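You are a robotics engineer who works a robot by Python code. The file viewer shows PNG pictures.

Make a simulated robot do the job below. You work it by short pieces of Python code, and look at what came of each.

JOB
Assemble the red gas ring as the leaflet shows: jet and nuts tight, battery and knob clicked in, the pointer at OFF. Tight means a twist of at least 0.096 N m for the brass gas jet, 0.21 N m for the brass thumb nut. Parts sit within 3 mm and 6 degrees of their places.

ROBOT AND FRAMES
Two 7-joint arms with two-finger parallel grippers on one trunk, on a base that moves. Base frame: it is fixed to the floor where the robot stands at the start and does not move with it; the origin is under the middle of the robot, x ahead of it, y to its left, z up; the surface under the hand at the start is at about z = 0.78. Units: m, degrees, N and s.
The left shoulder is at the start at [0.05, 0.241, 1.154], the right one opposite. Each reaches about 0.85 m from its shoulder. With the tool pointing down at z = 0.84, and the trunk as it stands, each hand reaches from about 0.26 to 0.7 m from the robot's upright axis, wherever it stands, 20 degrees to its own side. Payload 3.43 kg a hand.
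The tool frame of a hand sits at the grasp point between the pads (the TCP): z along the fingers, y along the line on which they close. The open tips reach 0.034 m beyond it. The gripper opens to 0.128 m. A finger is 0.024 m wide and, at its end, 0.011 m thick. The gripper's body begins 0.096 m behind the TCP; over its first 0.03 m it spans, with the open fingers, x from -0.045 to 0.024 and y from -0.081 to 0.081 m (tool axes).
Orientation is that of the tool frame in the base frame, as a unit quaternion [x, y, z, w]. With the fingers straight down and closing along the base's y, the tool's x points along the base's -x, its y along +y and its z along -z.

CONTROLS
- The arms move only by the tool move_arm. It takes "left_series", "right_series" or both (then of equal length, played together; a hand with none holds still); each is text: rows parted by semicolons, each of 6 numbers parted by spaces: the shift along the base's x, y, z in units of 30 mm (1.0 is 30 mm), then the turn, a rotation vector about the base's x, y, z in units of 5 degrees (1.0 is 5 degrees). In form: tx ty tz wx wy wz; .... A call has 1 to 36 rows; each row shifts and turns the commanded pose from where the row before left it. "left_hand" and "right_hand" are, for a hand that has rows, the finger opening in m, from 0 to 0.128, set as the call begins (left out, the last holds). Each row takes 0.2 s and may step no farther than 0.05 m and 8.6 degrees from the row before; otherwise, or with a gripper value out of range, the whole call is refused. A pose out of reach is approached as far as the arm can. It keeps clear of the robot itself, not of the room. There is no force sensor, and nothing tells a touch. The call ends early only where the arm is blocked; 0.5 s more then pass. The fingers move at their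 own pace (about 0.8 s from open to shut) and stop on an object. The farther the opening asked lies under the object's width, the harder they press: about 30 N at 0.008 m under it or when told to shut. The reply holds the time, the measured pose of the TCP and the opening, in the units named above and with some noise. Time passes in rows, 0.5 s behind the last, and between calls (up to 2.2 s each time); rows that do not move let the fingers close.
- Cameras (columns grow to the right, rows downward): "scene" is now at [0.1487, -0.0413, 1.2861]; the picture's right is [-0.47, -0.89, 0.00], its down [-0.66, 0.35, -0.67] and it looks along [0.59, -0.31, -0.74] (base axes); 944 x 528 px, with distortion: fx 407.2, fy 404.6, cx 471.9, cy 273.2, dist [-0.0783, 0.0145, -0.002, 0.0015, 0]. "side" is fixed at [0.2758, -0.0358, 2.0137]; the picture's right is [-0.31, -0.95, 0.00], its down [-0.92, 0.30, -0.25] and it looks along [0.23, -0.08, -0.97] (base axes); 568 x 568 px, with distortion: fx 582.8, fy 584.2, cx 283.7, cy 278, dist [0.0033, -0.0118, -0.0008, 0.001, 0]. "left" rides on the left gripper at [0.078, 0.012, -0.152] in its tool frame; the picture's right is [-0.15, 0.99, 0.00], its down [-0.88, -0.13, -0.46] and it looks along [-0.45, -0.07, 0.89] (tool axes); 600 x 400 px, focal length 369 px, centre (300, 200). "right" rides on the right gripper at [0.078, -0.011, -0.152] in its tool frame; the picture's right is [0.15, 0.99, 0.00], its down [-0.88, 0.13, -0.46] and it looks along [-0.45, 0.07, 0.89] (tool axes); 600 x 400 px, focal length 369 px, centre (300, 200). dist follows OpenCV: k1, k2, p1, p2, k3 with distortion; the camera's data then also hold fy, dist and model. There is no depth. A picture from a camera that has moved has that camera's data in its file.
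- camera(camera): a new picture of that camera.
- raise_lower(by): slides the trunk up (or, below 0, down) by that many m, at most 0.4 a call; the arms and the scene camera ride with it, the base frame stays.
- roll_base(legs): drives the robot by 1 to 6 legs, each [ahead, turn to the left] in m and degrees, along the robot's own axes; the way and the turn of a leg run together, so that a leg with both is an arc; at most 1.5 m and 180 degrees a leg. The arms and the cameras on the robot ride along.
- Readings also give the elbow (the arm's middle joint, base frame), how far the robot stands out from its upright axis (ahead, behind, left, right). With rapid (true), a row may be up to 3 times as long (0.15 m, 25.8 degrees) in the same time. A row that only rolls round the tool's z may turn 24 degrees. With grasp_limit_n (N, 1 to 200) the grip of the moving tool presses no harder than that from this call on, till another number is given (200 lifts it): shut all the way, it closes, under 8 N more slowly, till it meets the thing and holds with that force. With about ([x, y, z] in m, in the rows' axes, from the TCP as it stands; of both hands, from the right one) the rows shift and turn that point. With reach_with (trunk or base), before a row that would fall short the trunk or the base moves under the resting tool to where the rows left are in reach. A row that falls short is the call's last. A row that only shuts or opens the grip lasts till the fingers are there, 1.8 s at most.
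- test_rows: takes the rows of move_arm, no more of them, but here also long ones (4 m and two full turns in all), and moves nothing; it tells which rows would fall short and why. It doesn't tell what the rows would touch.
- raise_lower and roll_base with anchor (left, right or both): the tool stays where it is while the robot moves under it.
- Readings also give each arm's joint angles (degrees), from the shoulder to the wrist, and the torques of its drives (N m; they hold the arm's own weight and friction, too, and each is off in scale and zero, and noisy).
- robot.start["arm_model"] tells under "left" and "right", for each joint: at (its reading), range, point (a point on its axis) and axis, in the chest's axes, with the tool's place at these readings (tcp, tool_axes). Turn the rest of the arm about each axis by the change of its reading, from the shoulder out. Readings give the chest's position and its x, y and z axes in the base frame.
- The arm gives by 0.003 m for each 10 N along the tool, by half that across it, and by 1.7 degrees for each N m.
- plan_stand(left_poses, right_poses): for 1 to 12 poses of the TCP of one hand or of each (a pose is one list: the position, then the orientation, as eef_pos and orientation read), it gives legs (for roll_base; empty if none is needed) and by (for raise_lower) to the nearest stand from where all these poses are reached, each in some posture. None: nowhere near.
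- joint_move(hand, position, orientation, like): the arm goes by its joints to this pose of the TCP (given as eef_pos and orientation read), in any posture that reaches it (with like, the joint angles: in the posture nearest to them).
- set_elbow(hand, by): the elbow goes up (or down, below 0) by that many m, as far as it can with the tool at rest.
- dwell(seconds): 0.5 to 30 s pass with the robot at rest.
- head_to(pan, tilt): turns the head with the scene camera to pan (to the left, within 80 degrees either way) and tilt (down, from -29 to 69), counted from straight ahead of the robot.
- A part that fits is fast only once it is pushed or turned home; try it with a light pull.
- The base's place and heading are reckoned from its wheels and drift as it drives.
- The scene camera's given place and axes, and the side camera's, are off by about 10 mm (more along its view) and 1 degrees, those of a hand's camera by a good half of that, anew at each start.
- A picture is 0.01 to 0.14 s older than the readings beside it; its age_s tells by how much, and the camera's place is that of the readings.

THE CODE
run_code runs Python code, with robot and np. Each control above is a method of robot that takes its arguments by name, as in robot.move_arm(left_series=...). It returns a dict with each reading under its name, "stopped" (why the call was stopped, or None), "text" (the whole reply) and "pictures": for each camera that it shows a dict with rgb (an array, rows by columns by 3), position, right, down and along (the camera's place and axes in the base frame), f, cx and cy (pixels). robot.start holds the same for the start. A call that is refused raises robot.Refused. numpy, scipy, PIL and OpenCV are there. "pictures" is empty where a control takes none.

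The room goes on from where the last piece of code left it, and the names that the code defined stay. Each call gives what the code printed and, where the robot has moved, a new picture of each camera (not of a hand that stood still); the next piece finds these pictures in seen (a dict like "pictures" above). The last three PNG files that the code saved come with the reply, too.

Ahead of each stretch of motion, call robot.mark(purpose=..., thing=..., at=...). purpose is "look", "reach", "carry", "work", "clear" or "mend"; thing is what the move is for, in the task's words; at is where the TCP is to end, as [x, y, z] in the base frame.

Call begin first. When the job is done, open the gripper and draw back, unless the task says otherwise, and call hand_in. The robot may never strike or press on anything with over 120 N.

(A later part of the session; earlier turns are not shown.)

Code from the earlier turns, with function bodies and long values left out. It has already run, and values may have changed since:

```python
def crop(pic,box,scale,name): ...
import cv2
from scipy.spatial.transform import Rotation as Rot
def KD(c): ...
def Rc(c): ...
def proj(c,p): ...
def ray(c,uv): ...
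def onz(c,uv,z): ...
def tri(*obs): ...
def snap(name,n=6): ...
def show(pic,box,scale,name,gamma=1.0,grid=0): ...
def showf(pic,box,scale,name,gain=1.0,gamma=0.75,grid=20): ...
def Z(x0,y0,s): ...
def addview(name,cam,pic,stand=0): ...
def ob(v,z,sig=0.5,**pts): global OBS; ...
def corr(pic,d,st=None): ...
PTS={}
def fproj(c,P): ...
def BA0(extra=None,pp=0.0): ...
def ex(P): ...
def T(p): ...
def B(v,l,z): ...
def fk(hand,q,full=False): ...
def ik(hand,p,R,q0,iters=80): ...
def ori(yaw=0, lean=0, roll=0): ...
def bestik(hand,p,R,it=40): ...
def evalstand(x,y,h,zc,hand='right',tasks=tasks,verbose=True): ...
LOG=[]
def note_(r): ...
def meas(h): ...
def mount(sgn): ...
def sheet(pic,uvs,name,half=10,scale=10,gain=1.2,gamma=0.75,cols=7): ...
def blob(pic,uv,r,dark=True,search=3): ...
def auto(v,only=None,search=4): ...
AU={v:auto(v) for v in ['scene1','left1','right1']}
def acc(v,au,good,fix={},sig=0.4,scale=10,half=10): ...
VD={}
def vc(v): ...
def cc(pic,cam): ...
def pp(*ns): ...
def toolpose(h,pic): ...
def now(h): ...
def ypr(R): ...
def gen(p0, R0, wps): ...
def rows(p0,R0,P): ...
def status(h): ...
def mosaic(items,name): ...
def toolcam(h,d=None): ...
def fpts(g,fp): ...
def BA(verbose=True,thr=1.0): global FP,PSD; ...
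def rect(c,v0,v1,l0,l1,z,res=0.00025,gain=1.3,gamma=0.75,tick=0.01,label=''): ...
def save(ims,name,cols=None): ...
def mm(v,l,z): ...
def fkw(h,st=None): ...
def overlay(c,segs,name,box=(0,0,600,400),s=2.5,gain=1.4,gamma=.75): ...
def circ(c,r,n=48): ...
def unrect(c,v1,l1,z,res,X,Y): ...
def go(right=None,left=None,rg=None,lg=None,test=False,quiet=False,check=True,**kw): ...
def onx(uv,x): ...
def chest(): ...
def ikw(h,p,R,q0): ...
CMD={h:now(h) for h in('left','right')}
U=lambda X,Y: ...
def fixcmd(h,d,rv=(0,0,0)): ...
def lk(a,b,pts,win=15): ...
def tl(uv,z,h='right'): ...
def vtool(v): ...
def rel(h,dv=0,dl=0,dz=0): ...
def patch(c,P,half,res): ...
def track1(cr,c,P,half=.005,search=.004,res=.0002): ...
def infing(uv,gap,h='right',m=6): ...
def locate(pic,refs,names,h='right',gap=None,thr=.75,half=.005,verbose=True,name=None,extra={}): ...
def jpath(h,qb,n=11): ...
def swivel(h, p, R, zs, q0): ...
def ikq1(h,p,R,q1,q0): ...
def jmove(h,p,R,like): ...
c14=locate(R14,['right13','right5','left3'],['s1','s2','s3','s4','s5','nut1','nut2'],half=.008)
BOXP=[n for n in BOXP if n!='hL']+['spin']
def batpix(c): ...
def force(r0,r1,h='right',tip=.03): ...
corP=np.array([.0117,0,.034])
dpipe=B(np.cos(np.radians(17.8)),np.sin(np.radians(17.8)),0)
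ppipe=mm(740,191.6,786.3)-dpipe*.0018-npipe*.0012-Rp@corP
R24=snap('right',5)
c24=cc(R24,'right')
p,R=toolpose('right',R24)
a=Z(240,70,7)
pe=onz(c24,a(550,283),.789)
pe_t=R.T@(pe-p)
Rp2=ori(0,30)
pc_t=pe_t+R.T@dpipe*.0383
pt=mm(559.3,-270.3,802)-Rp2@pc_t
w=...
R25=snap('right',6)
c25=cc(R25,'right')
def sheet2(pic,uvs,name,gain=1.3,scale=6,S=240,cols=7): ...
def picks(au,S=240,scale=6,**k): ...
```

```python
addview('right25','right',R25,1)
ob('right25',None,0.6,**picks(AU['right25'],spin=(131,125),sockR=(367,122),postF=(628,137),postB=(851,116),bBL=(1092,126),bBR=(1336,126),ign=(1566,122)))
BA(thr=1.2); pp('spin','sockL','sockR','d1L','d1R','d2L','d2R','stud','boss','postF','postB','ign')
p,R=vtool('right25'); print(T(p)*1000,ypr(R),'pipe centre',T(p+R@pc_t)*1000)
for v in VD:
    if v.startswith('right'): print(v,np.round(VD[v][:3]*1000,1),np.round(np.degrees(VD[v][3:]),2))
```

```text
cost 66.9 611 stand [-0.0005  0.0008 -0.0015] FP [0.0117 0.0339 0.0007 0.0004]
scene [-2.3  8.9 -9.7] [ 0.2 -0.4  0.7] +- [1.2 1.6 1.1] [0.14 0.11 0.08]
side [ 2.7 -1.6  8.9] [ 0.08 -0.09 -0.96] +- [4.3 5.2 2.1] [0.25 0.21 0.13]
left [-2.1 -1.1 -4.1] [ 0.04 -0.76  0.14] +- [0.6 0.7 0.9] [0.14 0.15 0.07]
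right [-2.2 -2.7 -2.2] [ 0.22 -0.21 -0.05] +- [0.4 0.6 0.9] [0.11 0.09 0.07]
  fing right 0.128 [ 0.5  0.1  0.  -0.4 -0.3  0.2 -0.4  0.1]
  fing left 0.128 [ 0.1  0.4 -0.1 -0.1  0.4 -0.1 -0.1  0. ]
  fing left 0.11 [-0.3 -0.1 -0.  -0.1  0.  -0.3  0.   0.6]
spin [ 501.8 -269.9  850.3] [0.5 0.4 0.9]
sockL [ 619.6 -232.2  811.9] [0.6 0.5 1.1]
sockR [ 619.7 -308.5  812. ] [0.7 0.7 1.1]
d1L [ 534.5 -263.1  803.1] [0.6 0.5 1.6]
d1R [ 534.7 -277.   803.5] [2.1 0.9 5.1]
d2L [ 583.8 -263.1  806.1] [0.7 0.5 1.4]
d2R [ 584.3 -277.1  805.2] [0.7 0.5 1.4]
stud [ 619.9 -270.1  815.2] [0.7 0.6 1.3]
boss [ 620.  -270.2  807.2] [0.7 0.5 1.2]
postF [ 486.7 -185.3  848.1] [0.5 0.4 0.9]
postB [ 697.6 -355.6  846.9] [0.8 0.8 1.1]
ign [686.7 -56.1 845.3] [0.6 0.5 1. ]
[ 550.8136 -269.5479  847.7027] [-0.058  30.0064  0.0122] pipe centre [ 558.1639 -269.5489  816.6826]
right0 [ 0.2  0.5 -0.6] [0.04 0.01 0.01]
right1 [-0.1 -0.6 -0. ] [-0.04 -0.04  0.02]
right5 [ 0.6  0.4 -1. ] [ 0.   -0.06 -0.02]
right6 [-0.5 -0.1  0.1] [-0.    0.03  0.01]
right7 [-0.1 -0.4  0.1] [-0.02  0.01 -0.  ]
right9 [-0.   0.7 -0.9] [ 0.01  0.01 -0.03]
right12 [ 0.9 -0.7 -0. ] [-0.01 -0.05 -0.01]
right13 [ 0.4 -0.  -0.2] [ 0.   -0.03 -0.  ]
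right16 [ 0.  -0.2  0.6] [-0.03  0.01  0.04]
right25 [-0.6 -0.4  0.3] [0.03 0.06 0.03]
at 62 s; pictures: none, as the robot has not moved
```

```python
ref=LOG[-1]
r=go(right=[(rel('right',1.1,-0.6,-7),None,.004),(rel('right',1.1,-0.6,-14),None,.0024)]); print(force(ref,LOG[-1]))
R26=snap('right',5); c26=locate(R26,['right25'],['spin','sockR','postF','postB','bBL','bBR','ign'],thr=.6)
print('pipe',T(c26['tp']+c26['tR']@pc_t)*1000)
mosaic([(R25,(270,80,360,225),6,1.4),(R26,(270,80,360,225),6,1.4)],'a.png')
```

```text
right TCP [ 553.7 -269.7  834.8] ypr [ 0.1 30.  -0.1] err [ 0.7  1.2 -0.2] [-0.05 -0.    0.08] read-cam [-1.   0.   1.1] gap 0.0088 
   q [58.6, 112.9, -97.8, 138.0, -147.1, 44.6, -101.4] tau [0.62, 3.59, 4.01, 1.28, -0.13, -0.16, 0.06] t 63.3
[-1.  -0.7  4.2]
located [ 553.1 -270.3  835. ] [ 0.09 30.   -0.05] vs cmd [ 0.   0.6 -0. ] {'sockR': [-0.1, -0.0], 'bBR': [-0.0, -0.1], 'ign': [0.1, 0.1]}
pipe [ 560.4208 -270.3531  803.9541]
at 63 s; pictures: scene, right, side, a.png
```

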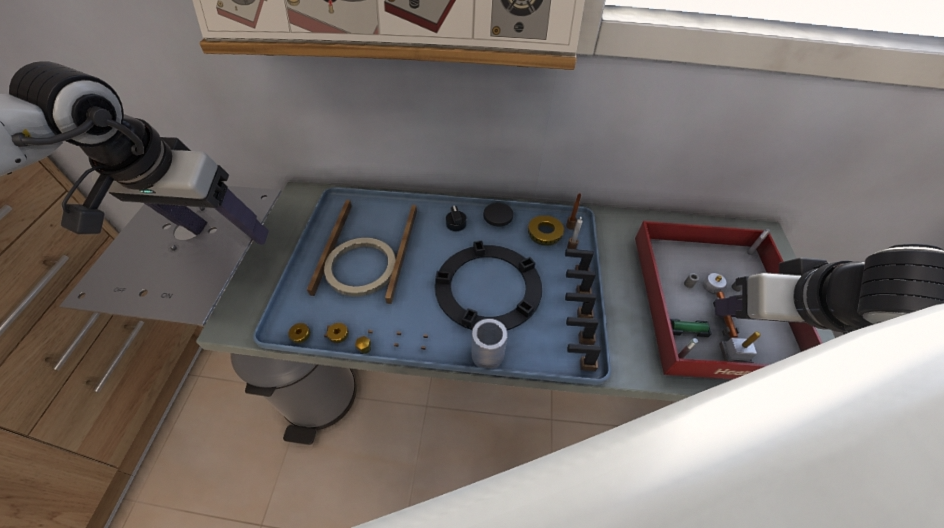

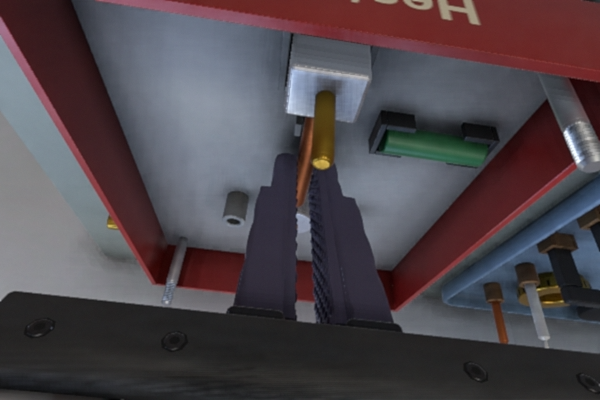

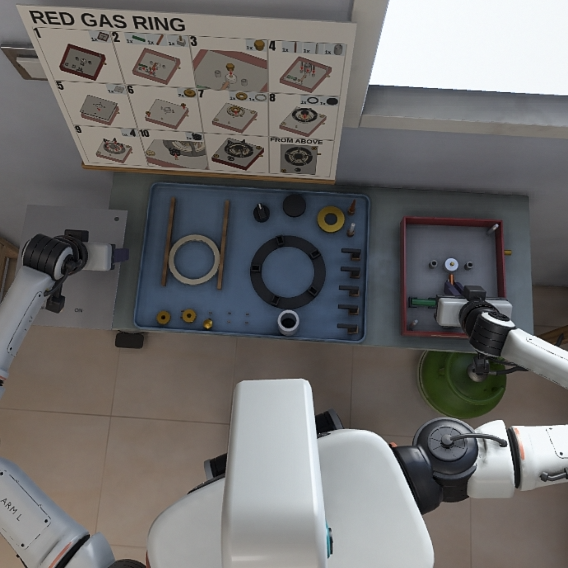

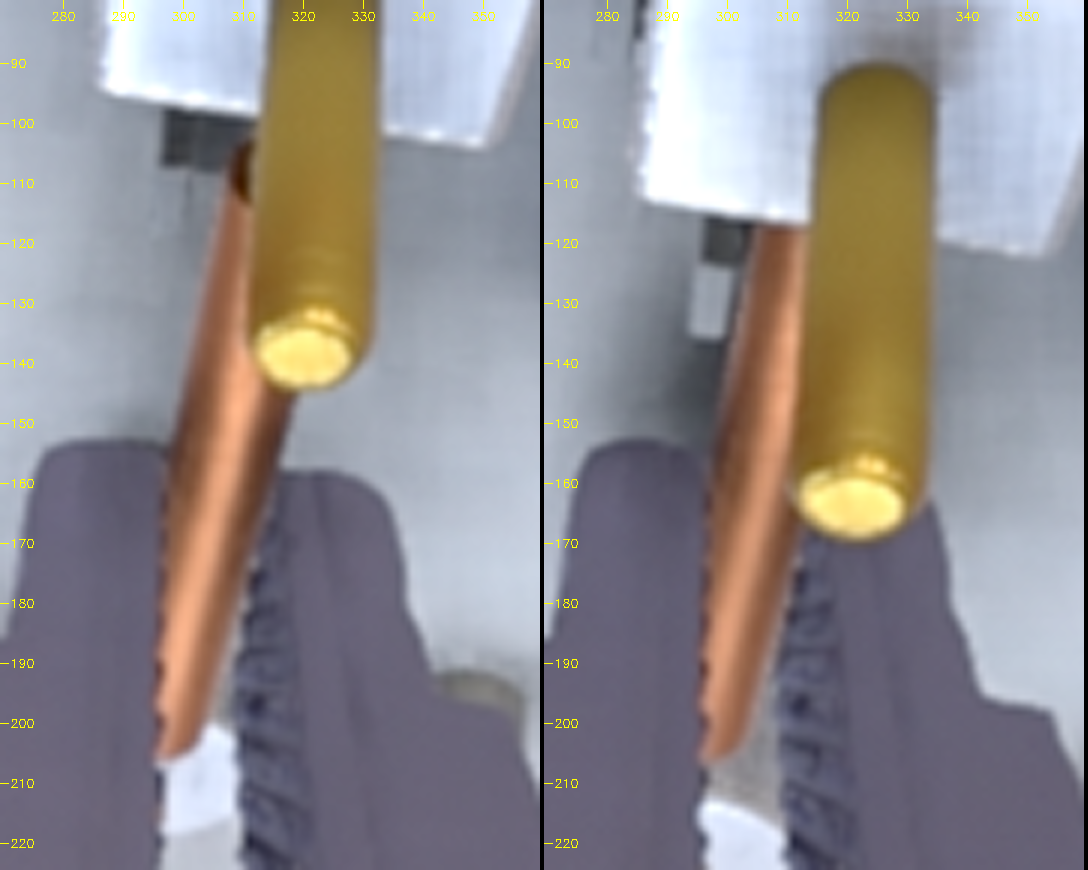

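```python
robot.mark(purpose='clear',thing='copper pipe',at=mm(575,-265,885).tolist())
r=go(right=[(rel('right',-0.5,0,0),None,.01)],rg=0.025,quiet=True)
robot.mark(purpose='reach',thing='brass gas jet',at=mm(470.5,239.8,830).tolist())
w=[(rel('right',2,0,20),None,.01),(mm(570,-262,895),ori(0,22),.025),(mm(560,-150,905),ori(0,8),.04),(mm(485,190,895),ori(0,0),.048),(mm(470.6,239.8,858),None,.022)]
r=go(right=w)
R27=snap('right',6); c27=locate(R27,['right13','left1','left0','right5'],['s3','s4','s5','nut1','nut2'],half=.008)
save([rect(c,.445,.505,.21,.30,.802,res=.000125,label=n) for n,c in[('r27',c27),('r13',vc('right13')),('r14',c14),('left0',vc('left0'))]],'a.png',2)
```

```text
right TCP [471.9 239.8 856.6] ypr [ 0.   0.2 -0.3] err [ 1.3  0.  -1.4] [-0.26 -0.18  0.04] read-cam [-1.6  0.9 -0.1] gap 0.025 
   q [72.5, 7.7, -80.6, 87.7, -107.8, 96.2, -77.6] tau [14.11, -1.44, 7.18, 1.9, -0.08, -0.03, 0.13] t 68.4
located [471.3 240.7 857.1] [ 0.12  0.18 -0.28] vs cmd [ 0.7  0.9 -0.9] {'s4': [-0.0, 0.3], 'nut1': [0.1, -0.3]}
at 68 s; pictures: scene, right, side, a.png
```

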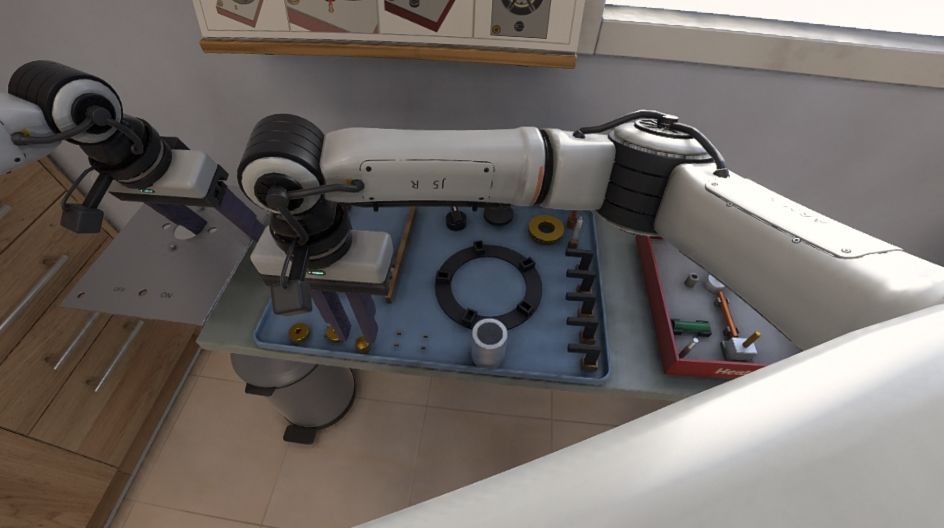

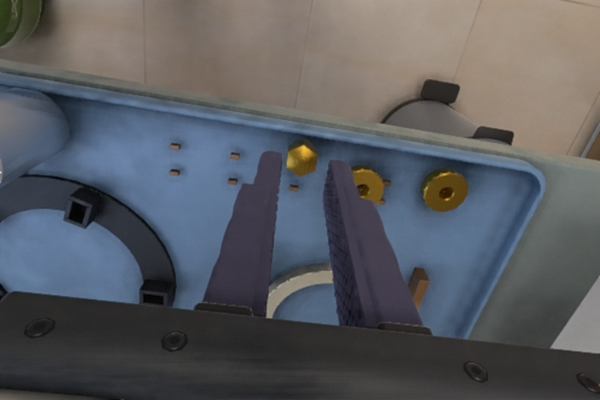

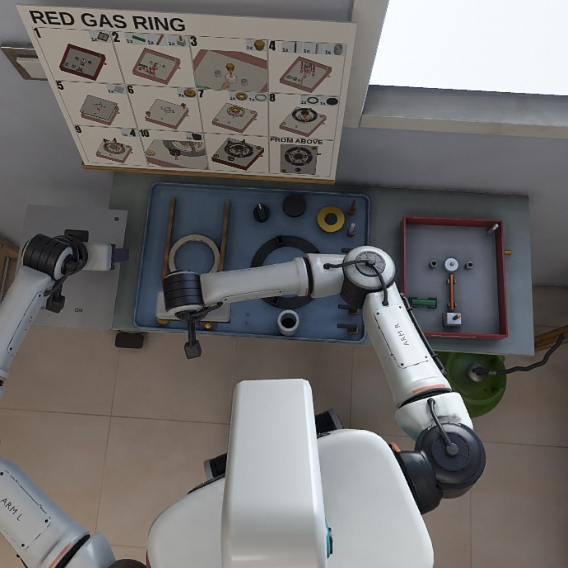

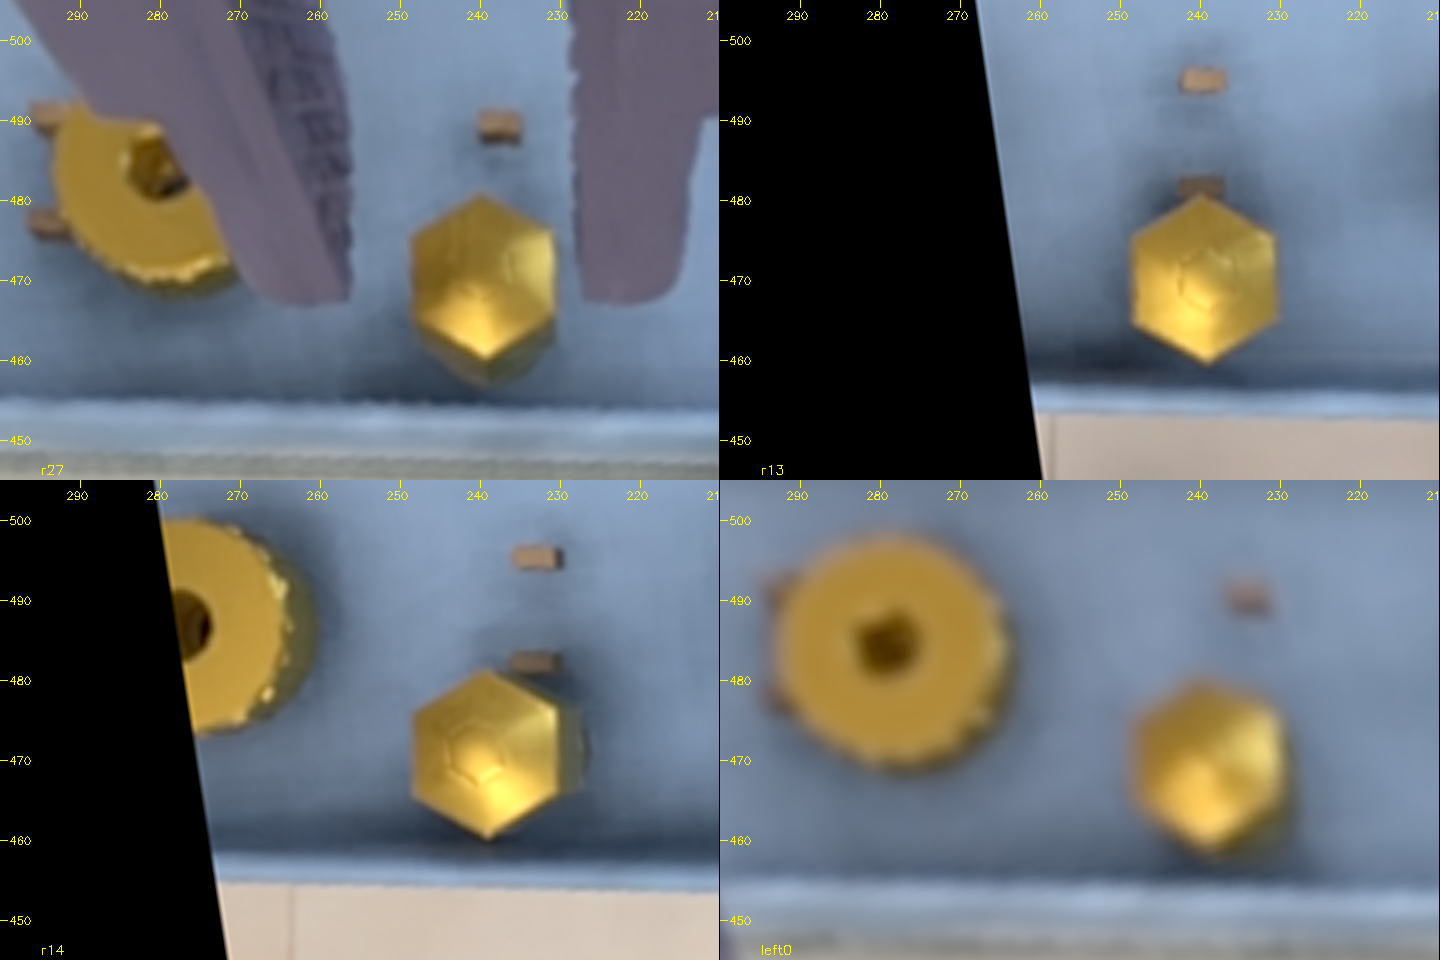

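```python
ref=LOG[-1]
r=go(right=[(mm(469.9,238.8,840),ori(1),.01),(mm(469.9,238.8,830.8),None,.005)]); print(force(ref,LOG[-1]))
R28=snap('right',5); c28=locate(R28,['right13','left1','left0','right5'],['s3','s4','s5','nut1','nut2'],half=.008)
def rtool(pic,z,hw=.02,h='right',res=.0001,gain=1.3,label=''):
    t=dict(toolcam(h)); g=np.arange(-hw,hw,res); X,Y=np.meshgrid(g,-g,indexing='ij')
    uv=fproj(t,np.stack([X,Y,0*X+z],-1).reshape(-1,3)).reshape(X.shape+(2,)).astype(np.float32)
    im=cv2.remap(pic['f32'].astype(np.float32),uv[...,0],uv[...,1],cv2.INTER_CUBIC); im=(np.clip(im*gain/255,0,1)**.75*255).astype(np.uint8).copy()
    n=len(g); cv2.drawMarker(im,(n//2,n//2),(255,0,0),cv2.MARKER_CROSS,15,1)
    for k in range(-int(hw*1000)//5*5,int(hw*1000),5):
        X=int(n/2+k/1000/res); cv2.line(im,(X,0),(X,6),(255,255,0),1); cv2.line(im,(0,X),(6,X),(255,255,0),1); cv2.putText(im,str(-k),(X-6,17),0,.35,(255,255,0),1); cv2.putText(im,str(k),(8,X+4),0,.35,(255,255,0),1)
    cv2.putText(im,label+' z=%.1f'%(z*1000),(30,n-6),0,.45,(255,255,0),1); return im
save([rtool(R28,c28['tp'][2]-.802,res=.00005)],'a.png')
```

```text
right TCP [469.4 239.7 828.7] ypr [ 0.7  0.2 -0.1] err [-0.5  0.9 -2.1] [-0.07 -0.2  -0.3 ] read-cam [-0.3 -0.1  0.5] gap 0.025 
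   q [70.3, 7.8, -82.7, 86.9, -109.8, 93.3, -78.9] tau [14.64, -2.14, 6.53, 2.28, -0.02, -0.01, 0.03] t 69.5
[ 0.6  0.  -0.6]
located [469.8 240.1 829.6] [ 0.87  0.23 -0.16] vs cmd [-0.1  1.3 -1.2] {'s4': [-0.0, 0.5], 'nut1': [0.1, -0.3]}
at 70 s; pictures: scene, right, side, a.png
```

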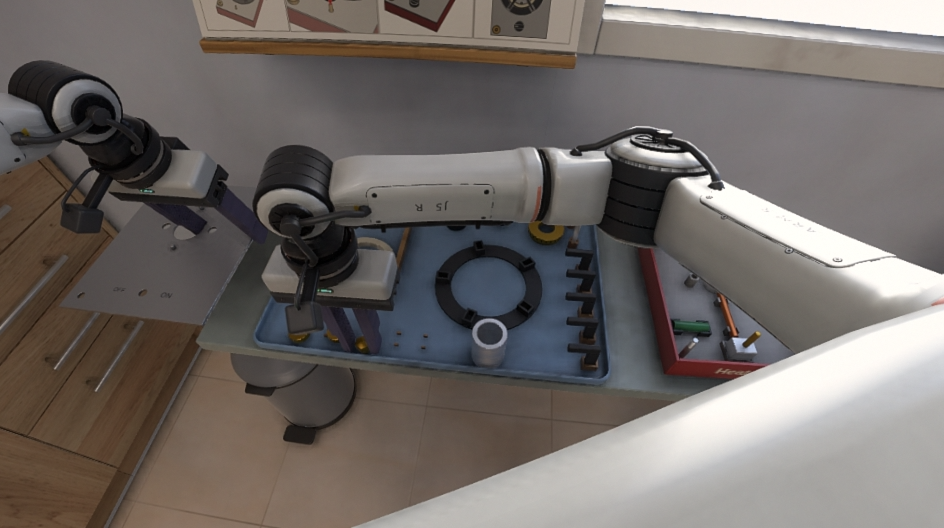

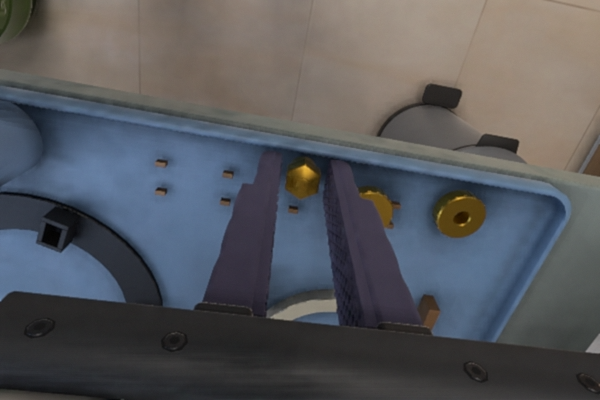

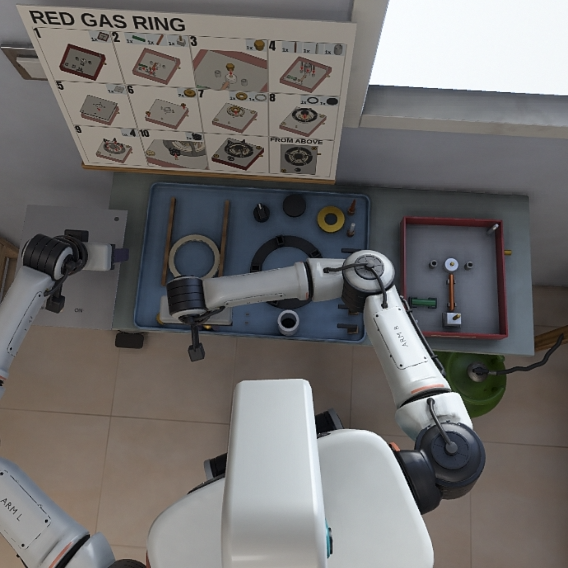

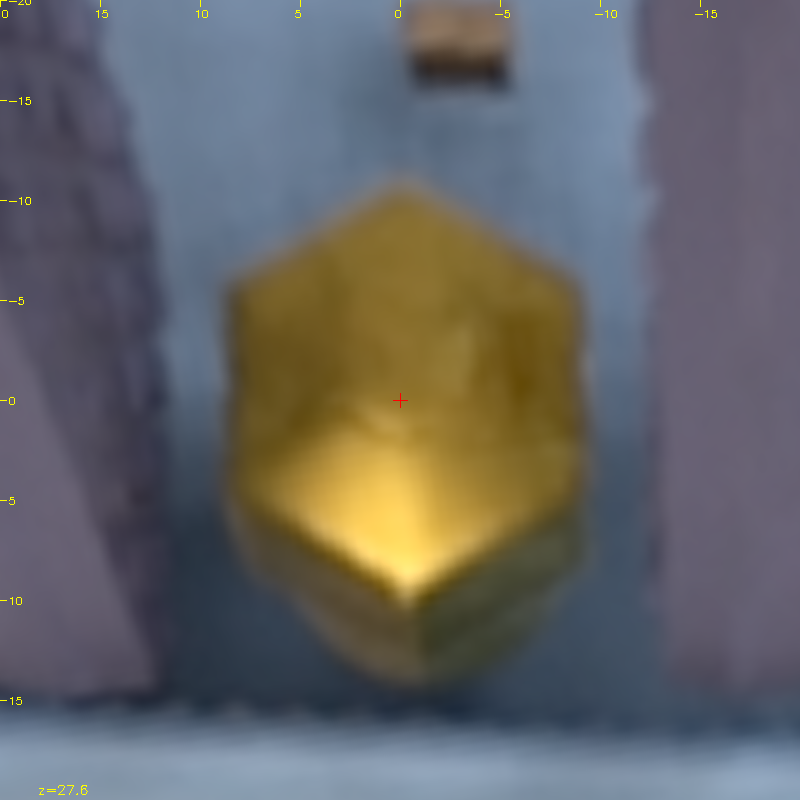

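```python
r=go(right=[(rel('right',0.7,-0.3,0),None,.01)],quiet=True)
r=go(right=[('wait',1)],rg=0.0)
R29=snap('right',5)
robot.mark(purpose='carry',thing='brass gas jet',at=mm(619.9,-270.1,861).tolist())
w=[(rel('right',1,0,20),None,.01),(mm(490,220,895),None,.03),(mm(560,0,915),ori(5),.045),(mm(612,-235,912),ori(12),.047),(mm(619.9,-270.1,890),None,.024),(mm(619.9,-270.1,868),None,.011),('wait',1)]
r=go(right=w); print([l for l in r['text'].split('\n') if 'allow' in l])
R30=snap('right',6); c30=locate(R30,['right12','right9','right16','right1'],BOXP)
save([rtool(R29,.0276,res=.00006),rtool(R30,.0276,res=.00006)],'a.png')
showf(R30,(220,60,420,230),6,'b.png',1.3)
```

```text
right TCP [470.7 238.9 830.3] ypr [ 0.8  0.1 -0.1] err [ 0.1  0.4 -0.5] [-0.11 -0.08 -0.17] read-cam [-3.1  1.1  0.3] gap 0.0194 
   q [70.4, 8.0, -82.6, 87.0, -109.8, 93.3, -79.0] tau [14.32, -2.13, 6.7, 1.58, -0.01, 0.06, 0.06] t 70.8
right TCP [ 620.4 -271.   866.1] ypr [11.9  0.1 -0.1] err [ 0.5 -0.9 -1.9] [-0.03 -0.15 -0.14] read-cam [-1.7  1.1  1.4] gap 0.0193 
   q [60.7, 92.1, -71.7, 105.5, -92.1, 79.2, -153.5] tau [6.25, 5.74, 6.9, 0.65, 0.02, 0.04, 0.06] t 75.4
["right joints allow a turn about the tool's z of: [320.0, -10.0]"]
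located [ 620.2 -270.7  866. ] [11.77  0.14 -0.01] vs cmd [ 0.3 -0.6 -2. ] {'boss': [-2.5, 4.4], 'sockL': [0.5, 0.2], 'sockR': [0.3, -0.4], 'postB': [-0.1, -0.5]}
at 75 s; pictures: scene, right, side, a.png, b.png
```

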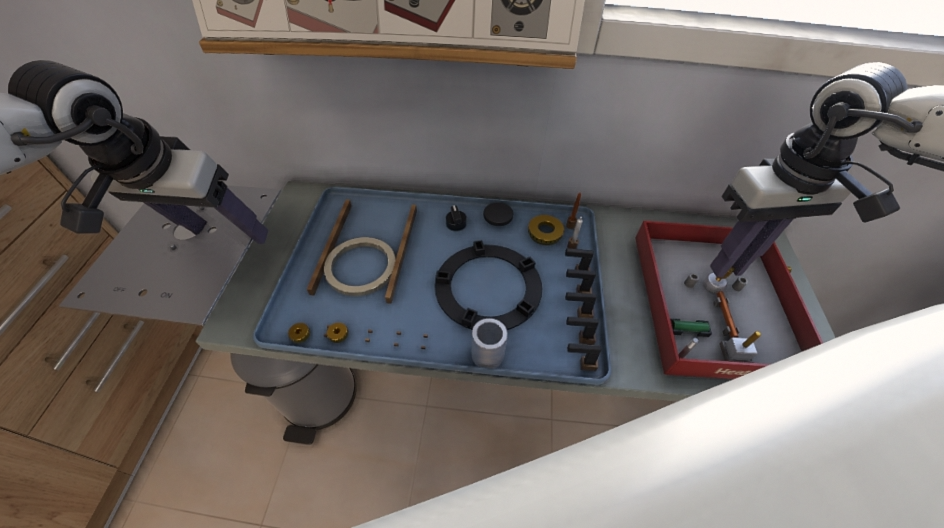

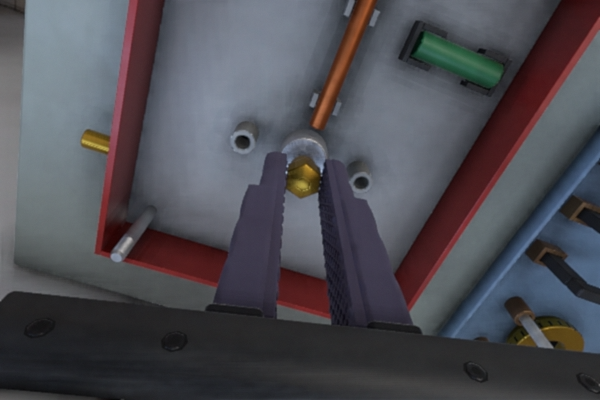

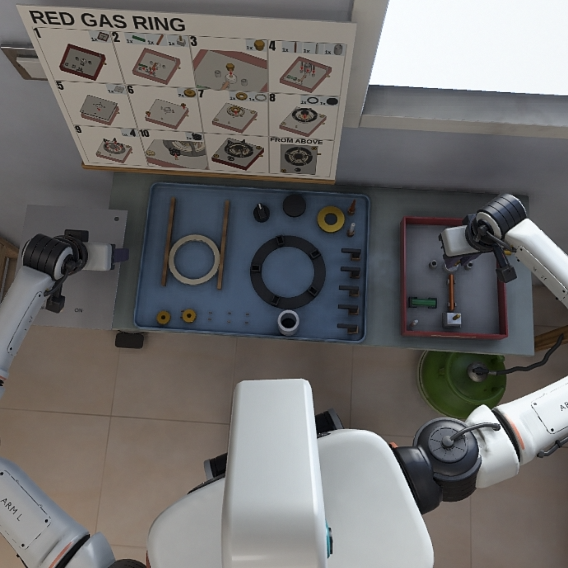

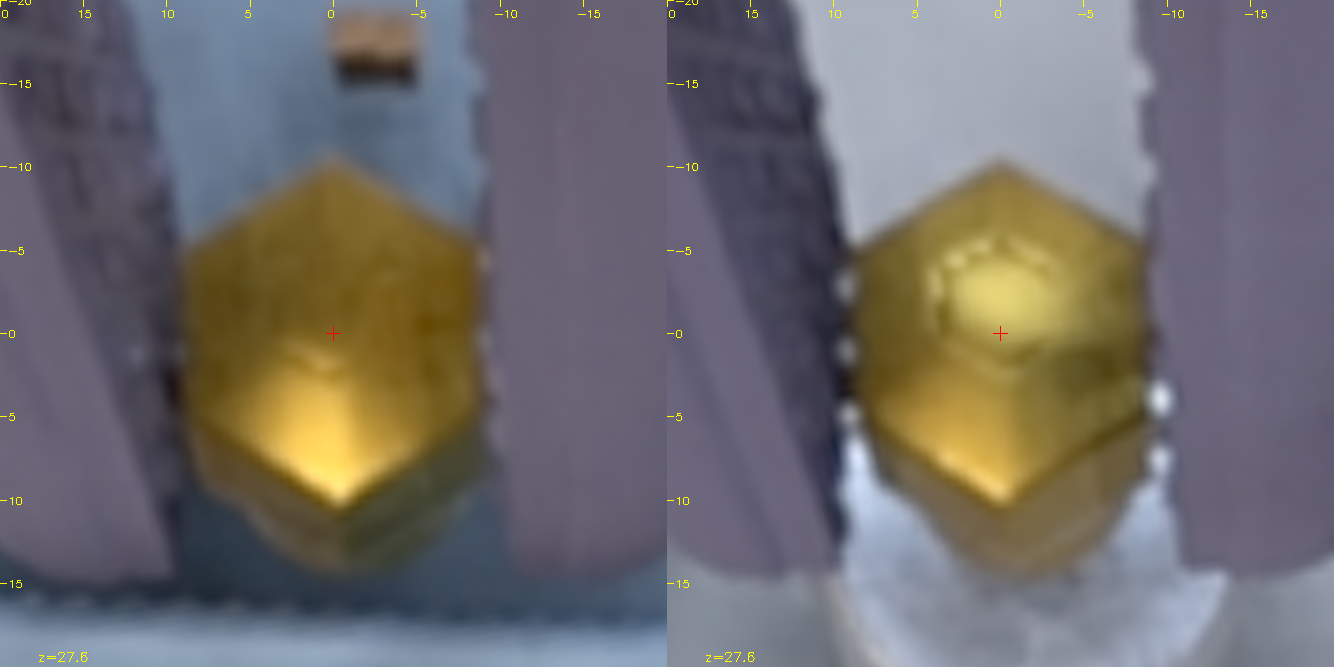

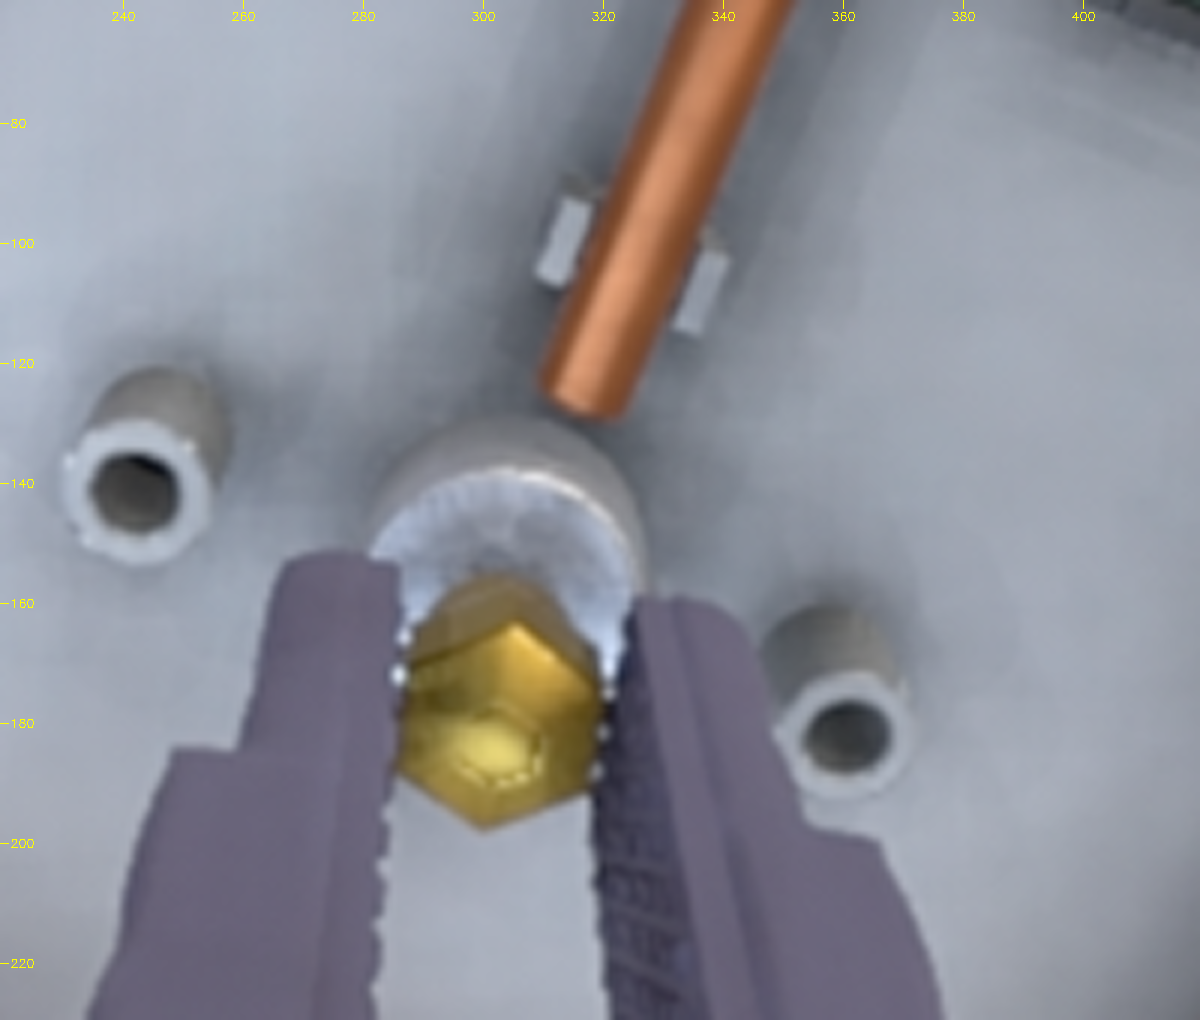

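```python
a=Z(220,60,6); U=dict(sockR=a(135,492),sockL=a(848,736),d2R=a(565,241),d2L=a(701,290))
c30=locate(R30,['right25','right1'],['postB','bBR'],extra=U,name='right30')
print('pipe end',T(onz(c30,a(583,392),.804))*1000, 'stud in tool',c30['tR'].T@(PTS['stud']-c30['tp'])*1000)
save([rect(c30,.56,.66,-.33,-.21,.8072,res=.0001)],'a.png')
```

```text
located [ 619.9 -270.8  866.3] [11.71  0.12  0.01] vs cmd [-0.  -0.7 -1.7] {'sockR': [-0.1, 0.0], 'sockL': [0.4, 0.0], 'd2R': [-0.2, 0.3], 'd2L': [0.3, 0.1], 'postB': [0.2, -0.2], 'bBR': [-0.8, -0.4]}
pipe end [ 597.4777 -269.9708  804.    ] stud in tool [-0.0966  0.7076 51.0843]
at 75 s; pictures: a.png
```

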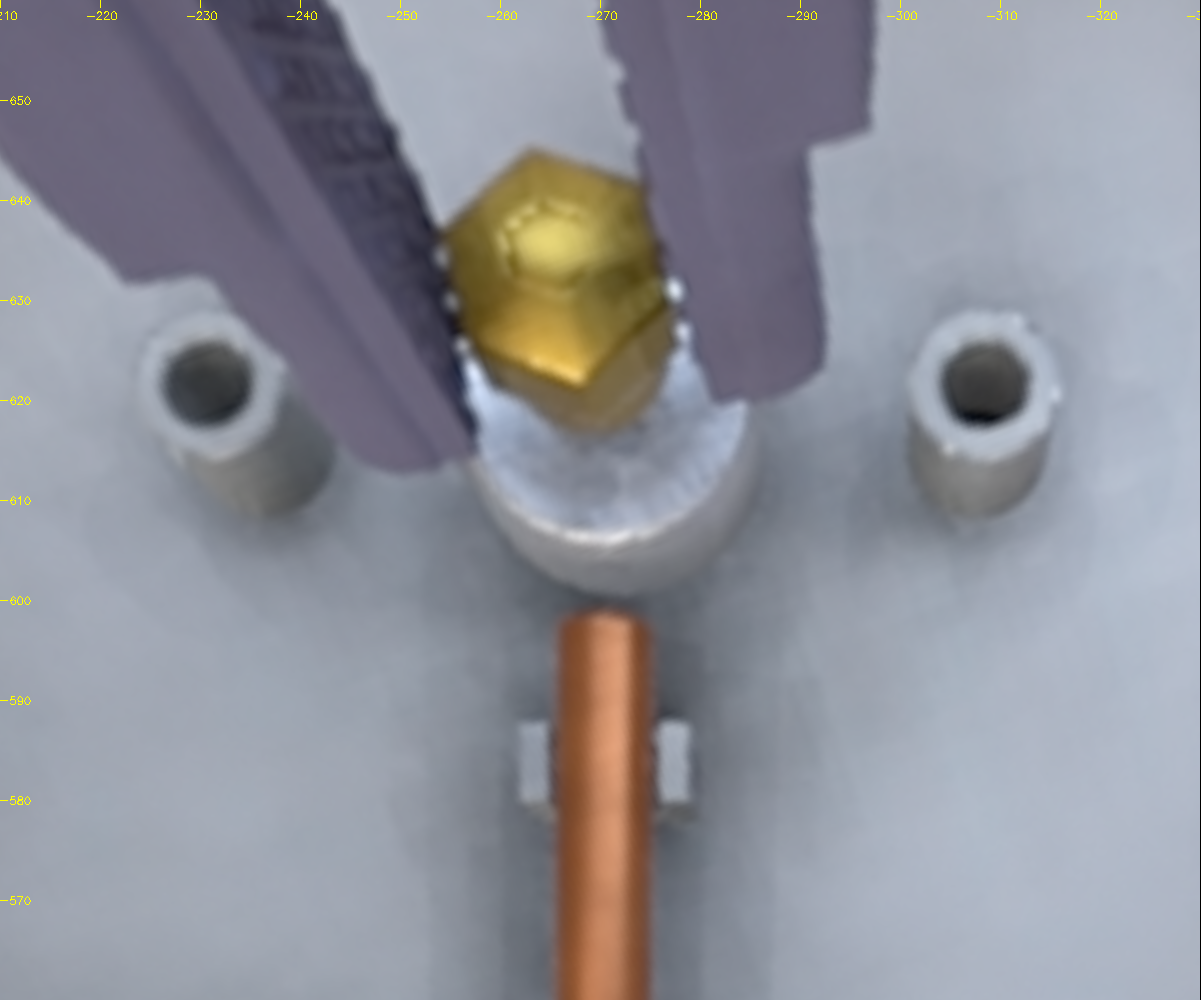

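```python
ref=LOG[-1]; JP=['sockL','sockR','d2L','d2R','postB','bBR','bBL']
r=go(right=[(rel('right',0,0.7,-3),None,.003),(rel('right',0,0.7,-8.5),None,.002)]); print(force(ref,LOG[-1]))
R31=snap('right',4); c31=locate(R31,['right30','right25'],JP,half=.008)
```

```text
right TCP [ 619.3 -270.6  858. ] ypr [11.9 -0.  -0.1] err [-0.6 -1.2 -1.5] [-0.1   0.03 -0.13] read-cam [-2.7 -0.7  2.4] gap 0.0194 
   q [60.0, 91.7, -72.2, 105.2, -92.5, 78.1, -153.3] tau [6.12, 4.71, 6.88, 0.35, 0.0, -0.32, 0.0] t 76.6
[-1.4 -0.9  2.3]
located [ 619.9 -270.2  858.8] [11.69 -0.03 -0.02] vs cmd [-0.  -0.8 -0.7] {'sockL': [-0.1, 0.0], 'sockR': [0.1, -0.2], 'd2L': [0.2, 0.3], 'd2R': [0.2, 0.3], 'postB': [-0.2, -0.0], 'bBR': [-0.2, -0.2]}
at 77 s; pictures: scene, right, side
```

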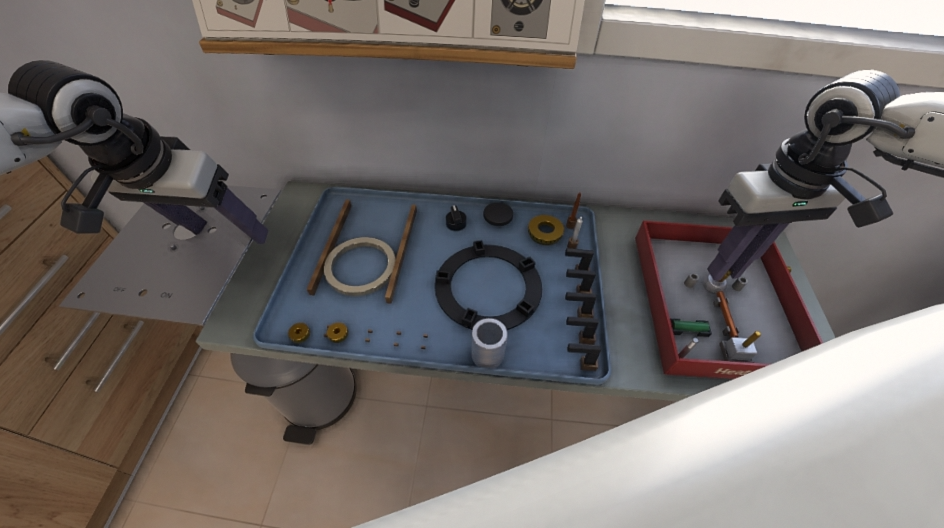

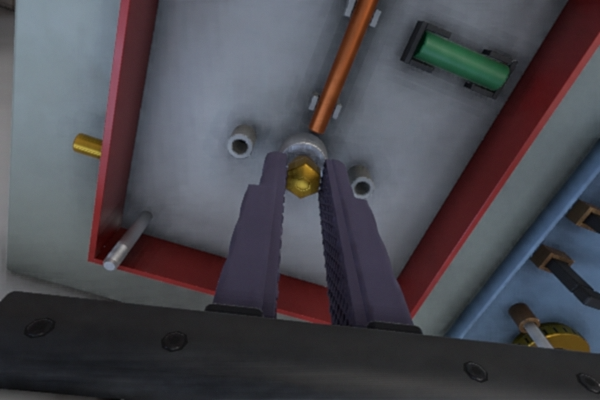

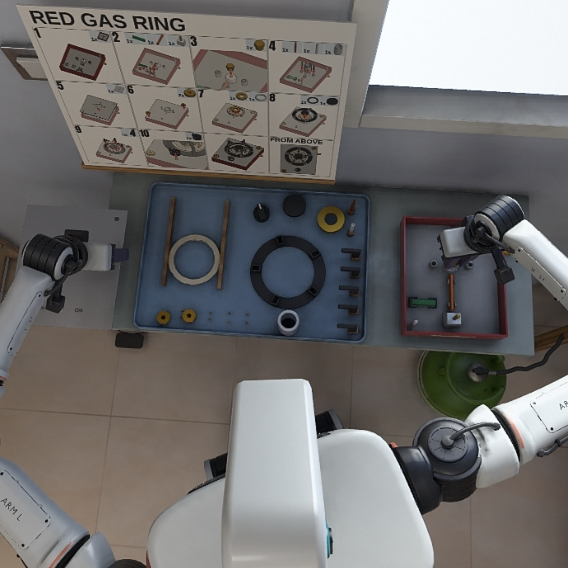

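```python
r=go(right=[(rel('right',0,0,-2),None,.002)]); print(force(ref,LOG[-1]))
R32=snap('right',4); c32=locate(R32,['right30','right25'],JP,half=.008)
```

```text
right TCP [ 619.4 -270.6  858. ] ypr [11.9 -0.  -0.1] err [-0.5 -1.2  0.5] [-0.12 -0.01 -0.13] read-cam [-2.7 -0.7  2.4] gap 0.0194 
   q [60.0, 91.7, -72.2, 105.1, -92.5, 78.0, -153.3] tau [4.93, 3.97, 5.91, 0.17, 0.0, -0.41, 0.05] t 77.0
[-1.9 -1.2  6.4]
located [ 619.8 -270.3  858.8] [11.72 -0.   -0.07] vs cmd [-0.1 -0.9  1.3] {'sockL': [-0.3, 0.1], 'sockR': [0.1, -0.1], 'd2L': [0.2, 0.1], 'd2R': [0.2, 0.2], 'postB': [-0.2, -0.0], 'bBR': [-0.1, -0.2]}
at 77 s; pictures: scene, side
```

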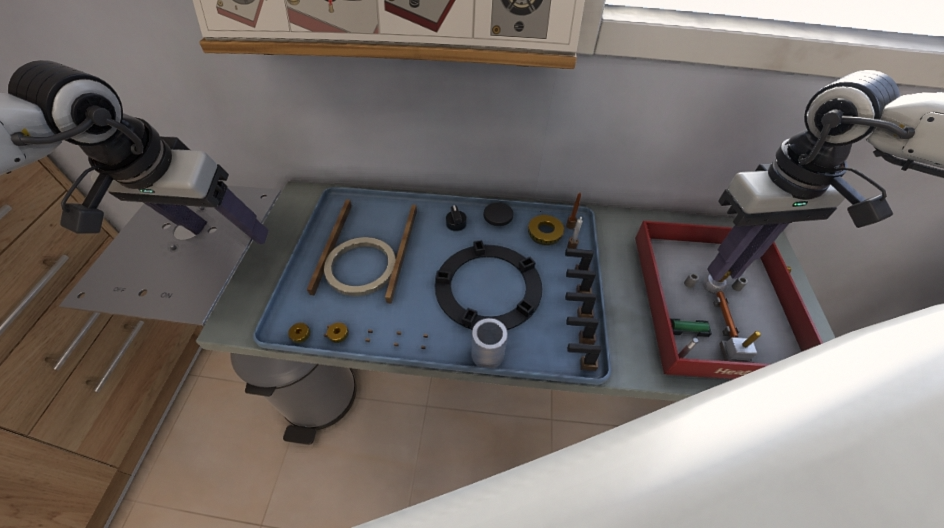

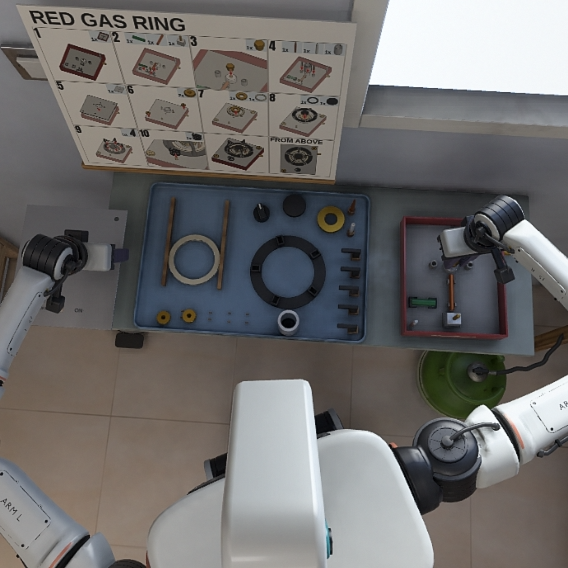

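```python
def spin(deg,h='right',step=22,grip=None,quiet=False,**kw):
    # pure roll about the vertical tool axis; deg>0 = clockwise from above
    n=max(1,int(np.ceil(abs(deg)/step))); w=np.ones(n)
    if n>=5: w[0]=w[-1]=.6
    d=w/w.sum()*deg
    while np.abs(d).max()>23.8: n+=1; w=np.ones(n); w[0]=w[-1]=.6; d=w/w.sum()*deg
    a={h+'_series':';'.join('0 0 0 0 0 %.4f'%(-x/5) for x in d)}
    tx=robot.test_rows(**a)['text']
    if 'short' in tx: raise RuntimeError(tx)
    if grip is not None: a[h+'_hand']=grip
    r=note_(robot.move_arm(**a,**kw))
    CMD[h]=(CMD[h][0],Rot.from_rotvec([0,0,-np.radians(deg)]).as_matrix()@CMD[h][1])
    odd=[l for l in r['text'].split('\n') if not any(l.startswith(s) for s in('time','left_','right_','trunk','robot x','stands','chest','head pan','left joints allow','right joints allow'))]
    if odd: print('ODD',odd)
    if not quiet: status(h)
    return r
robot.mark(purpose='work',thing='brass gas jet',at=rel('right',0,0,-2).tolist())
r=spin(300); print(force(ref,LOG[-1]))
R33=snap('right',5); c33=locate(R33,['right30','right25','right12','right16'],JP+['spin','postF','bFL'],half=.006)
save([rtool(R33,.0276,res=.00006)],'a.png')
```

```text
right TCP [ 619.6 -269.9  857.7] ypr [72.2 -0.2 -0.2] err [-0.3 -0.5  0.2] [-0.27 -0.07  0.19] read-cam [-2.3 -0.6  1.1] gap 0.0193 
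   q [50.0, 91.9, -62.7, 105.1, -92.3, 77.5, 146.3] tau [6.17, 5.67, 6.79, 0.04, 0.09, -0.25, 0.07] t 80.2
[-0.9 -0.1  1.2]
located [ 620.  -270.3  858. ] [72.26 -0.26 -0.17] vs cmd [ 0.1 -0.9  0.5] {'sockR': [0.3, 0.1], 'd2L': [0.2, -0.4], 'd2R': [-0.7, -0.6], 'postB': [-0.1, 0.4], 'postF': [0.1, 0.2]}
at 80 s; pictures: scene, right, side, a.png
```

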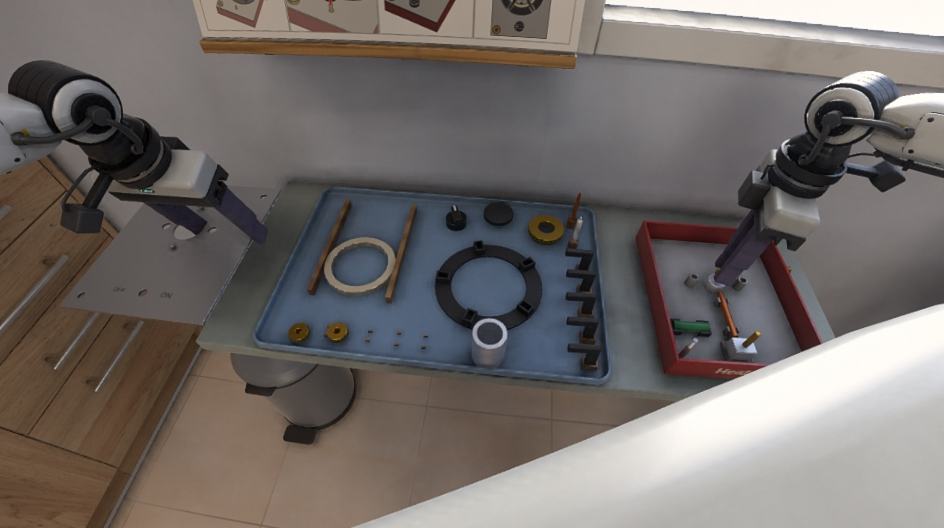

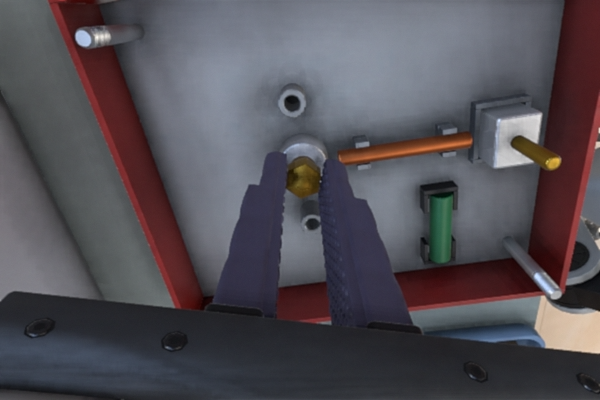

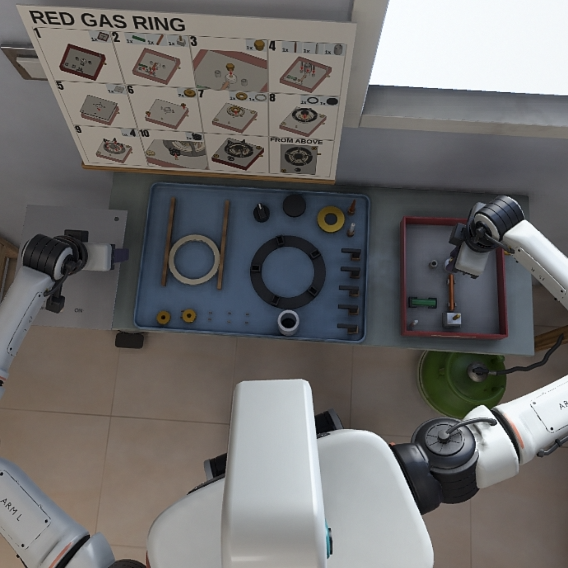

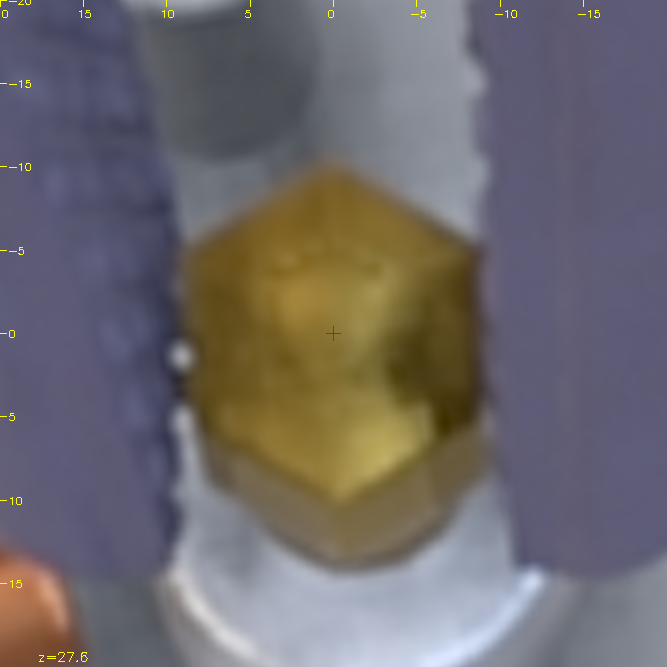

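```python
def spin(deg,h='right',step=22,grip=None,quiet=False,dz=0,**kw):
    # pure roll about the vertical tool axis; deg>0 = clockwise from above; a leading row lets the grip act, then dz (mm)
    n=max(1,int(np.ceil(abs(deg)/step))); w=np.ones(n)
    if n>=5: w[0]=w[-1]=.6
    d=w/w.sum()*deg
    while np.abs(d).max()>23.8: n+=1; w=np.ones(n); w[0]=w[-1]=.6; d=w/w.sum()*deg
    rs=['0 0 0 0 0 %.4f'%(-x/5) for x in d]
    if dz: rs=['0 0 %.4f 0 0 0'%(dz/30)]+rs
    tx=robot.test_rows(**{h+'_series':';'.join(rs)})['text']
    if 'short' in tx: raise RuntimeError(tx)
    if grip is not None: note_(robot.move_arm(**{h+'_series':'0 0 0 0 0 0',h+'_hand':grip},**kw)); kw={}
    r=note_(robot.move_arm(**{h+'_series':';'.join(rs)},**kw))
    CMD[h]=(CMD[h][0]+[0,0,dz/1000],Rot.from_rotvec([0,0,-np.radians(deg)]).as_matrix()@CMD[h][1])
    odd=[l for l in r['text'].split('\n') if not any(l.startswith(s) for s in('time','left_','right_','trunk','robot x','stands','chest','head pan','left joints allow','right joints allow'))]
    if odd: print('ODD',odd)
    if not quiet: status(h)
    return r
r=spin(-300,grip=0.027,dz=-1.5)
R34=snap('right',6); c34=locate(R34,['right30','right25'],JP,half=.008)
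ref=LOG[-1]
def jetrect(c,z,label=''): return rect(c,.600,.640,-.290,-.250,z,res=.00008,label=label+' %.1f'%(z*1000),tick=.005)
save([jetrect(c32,c32['tp'][2]-.0276,'start'),jetrect(c34,c32['tp'][2]-.0276,'now')],'a.png')
```

```text
right TCP [ 619.2 -269.5  855.7] ypr [12.   0.2  0.1] err [-0.7 -0.1 -0.3] [ 0.17 -0.19  0.04] read-cam [-0.5 -0.6 -0.5] gap 0.0273 
   q [41.6, 92.1, -55.0, 105.1, -92.0, 76.4, -153.5] tau [6.74, 7.71, 7.02, -0.19, -0.02, 0.17, 0.04] t 84.3
located [ 619.7 -269.9  855.3] [11.89  0.21  0.18] vs cmd [-0.2 -0.5 -0.7] {'sockR': [-0.1, -0.0], 'd2L': [0.1, 0.2], 'd2R': [0.0, 0.3], 'postB': [-0.2, -0.1], 'bBR': [-0.0, -0.5]}
at 84 s; pictures: scene, right, side, a.png
```

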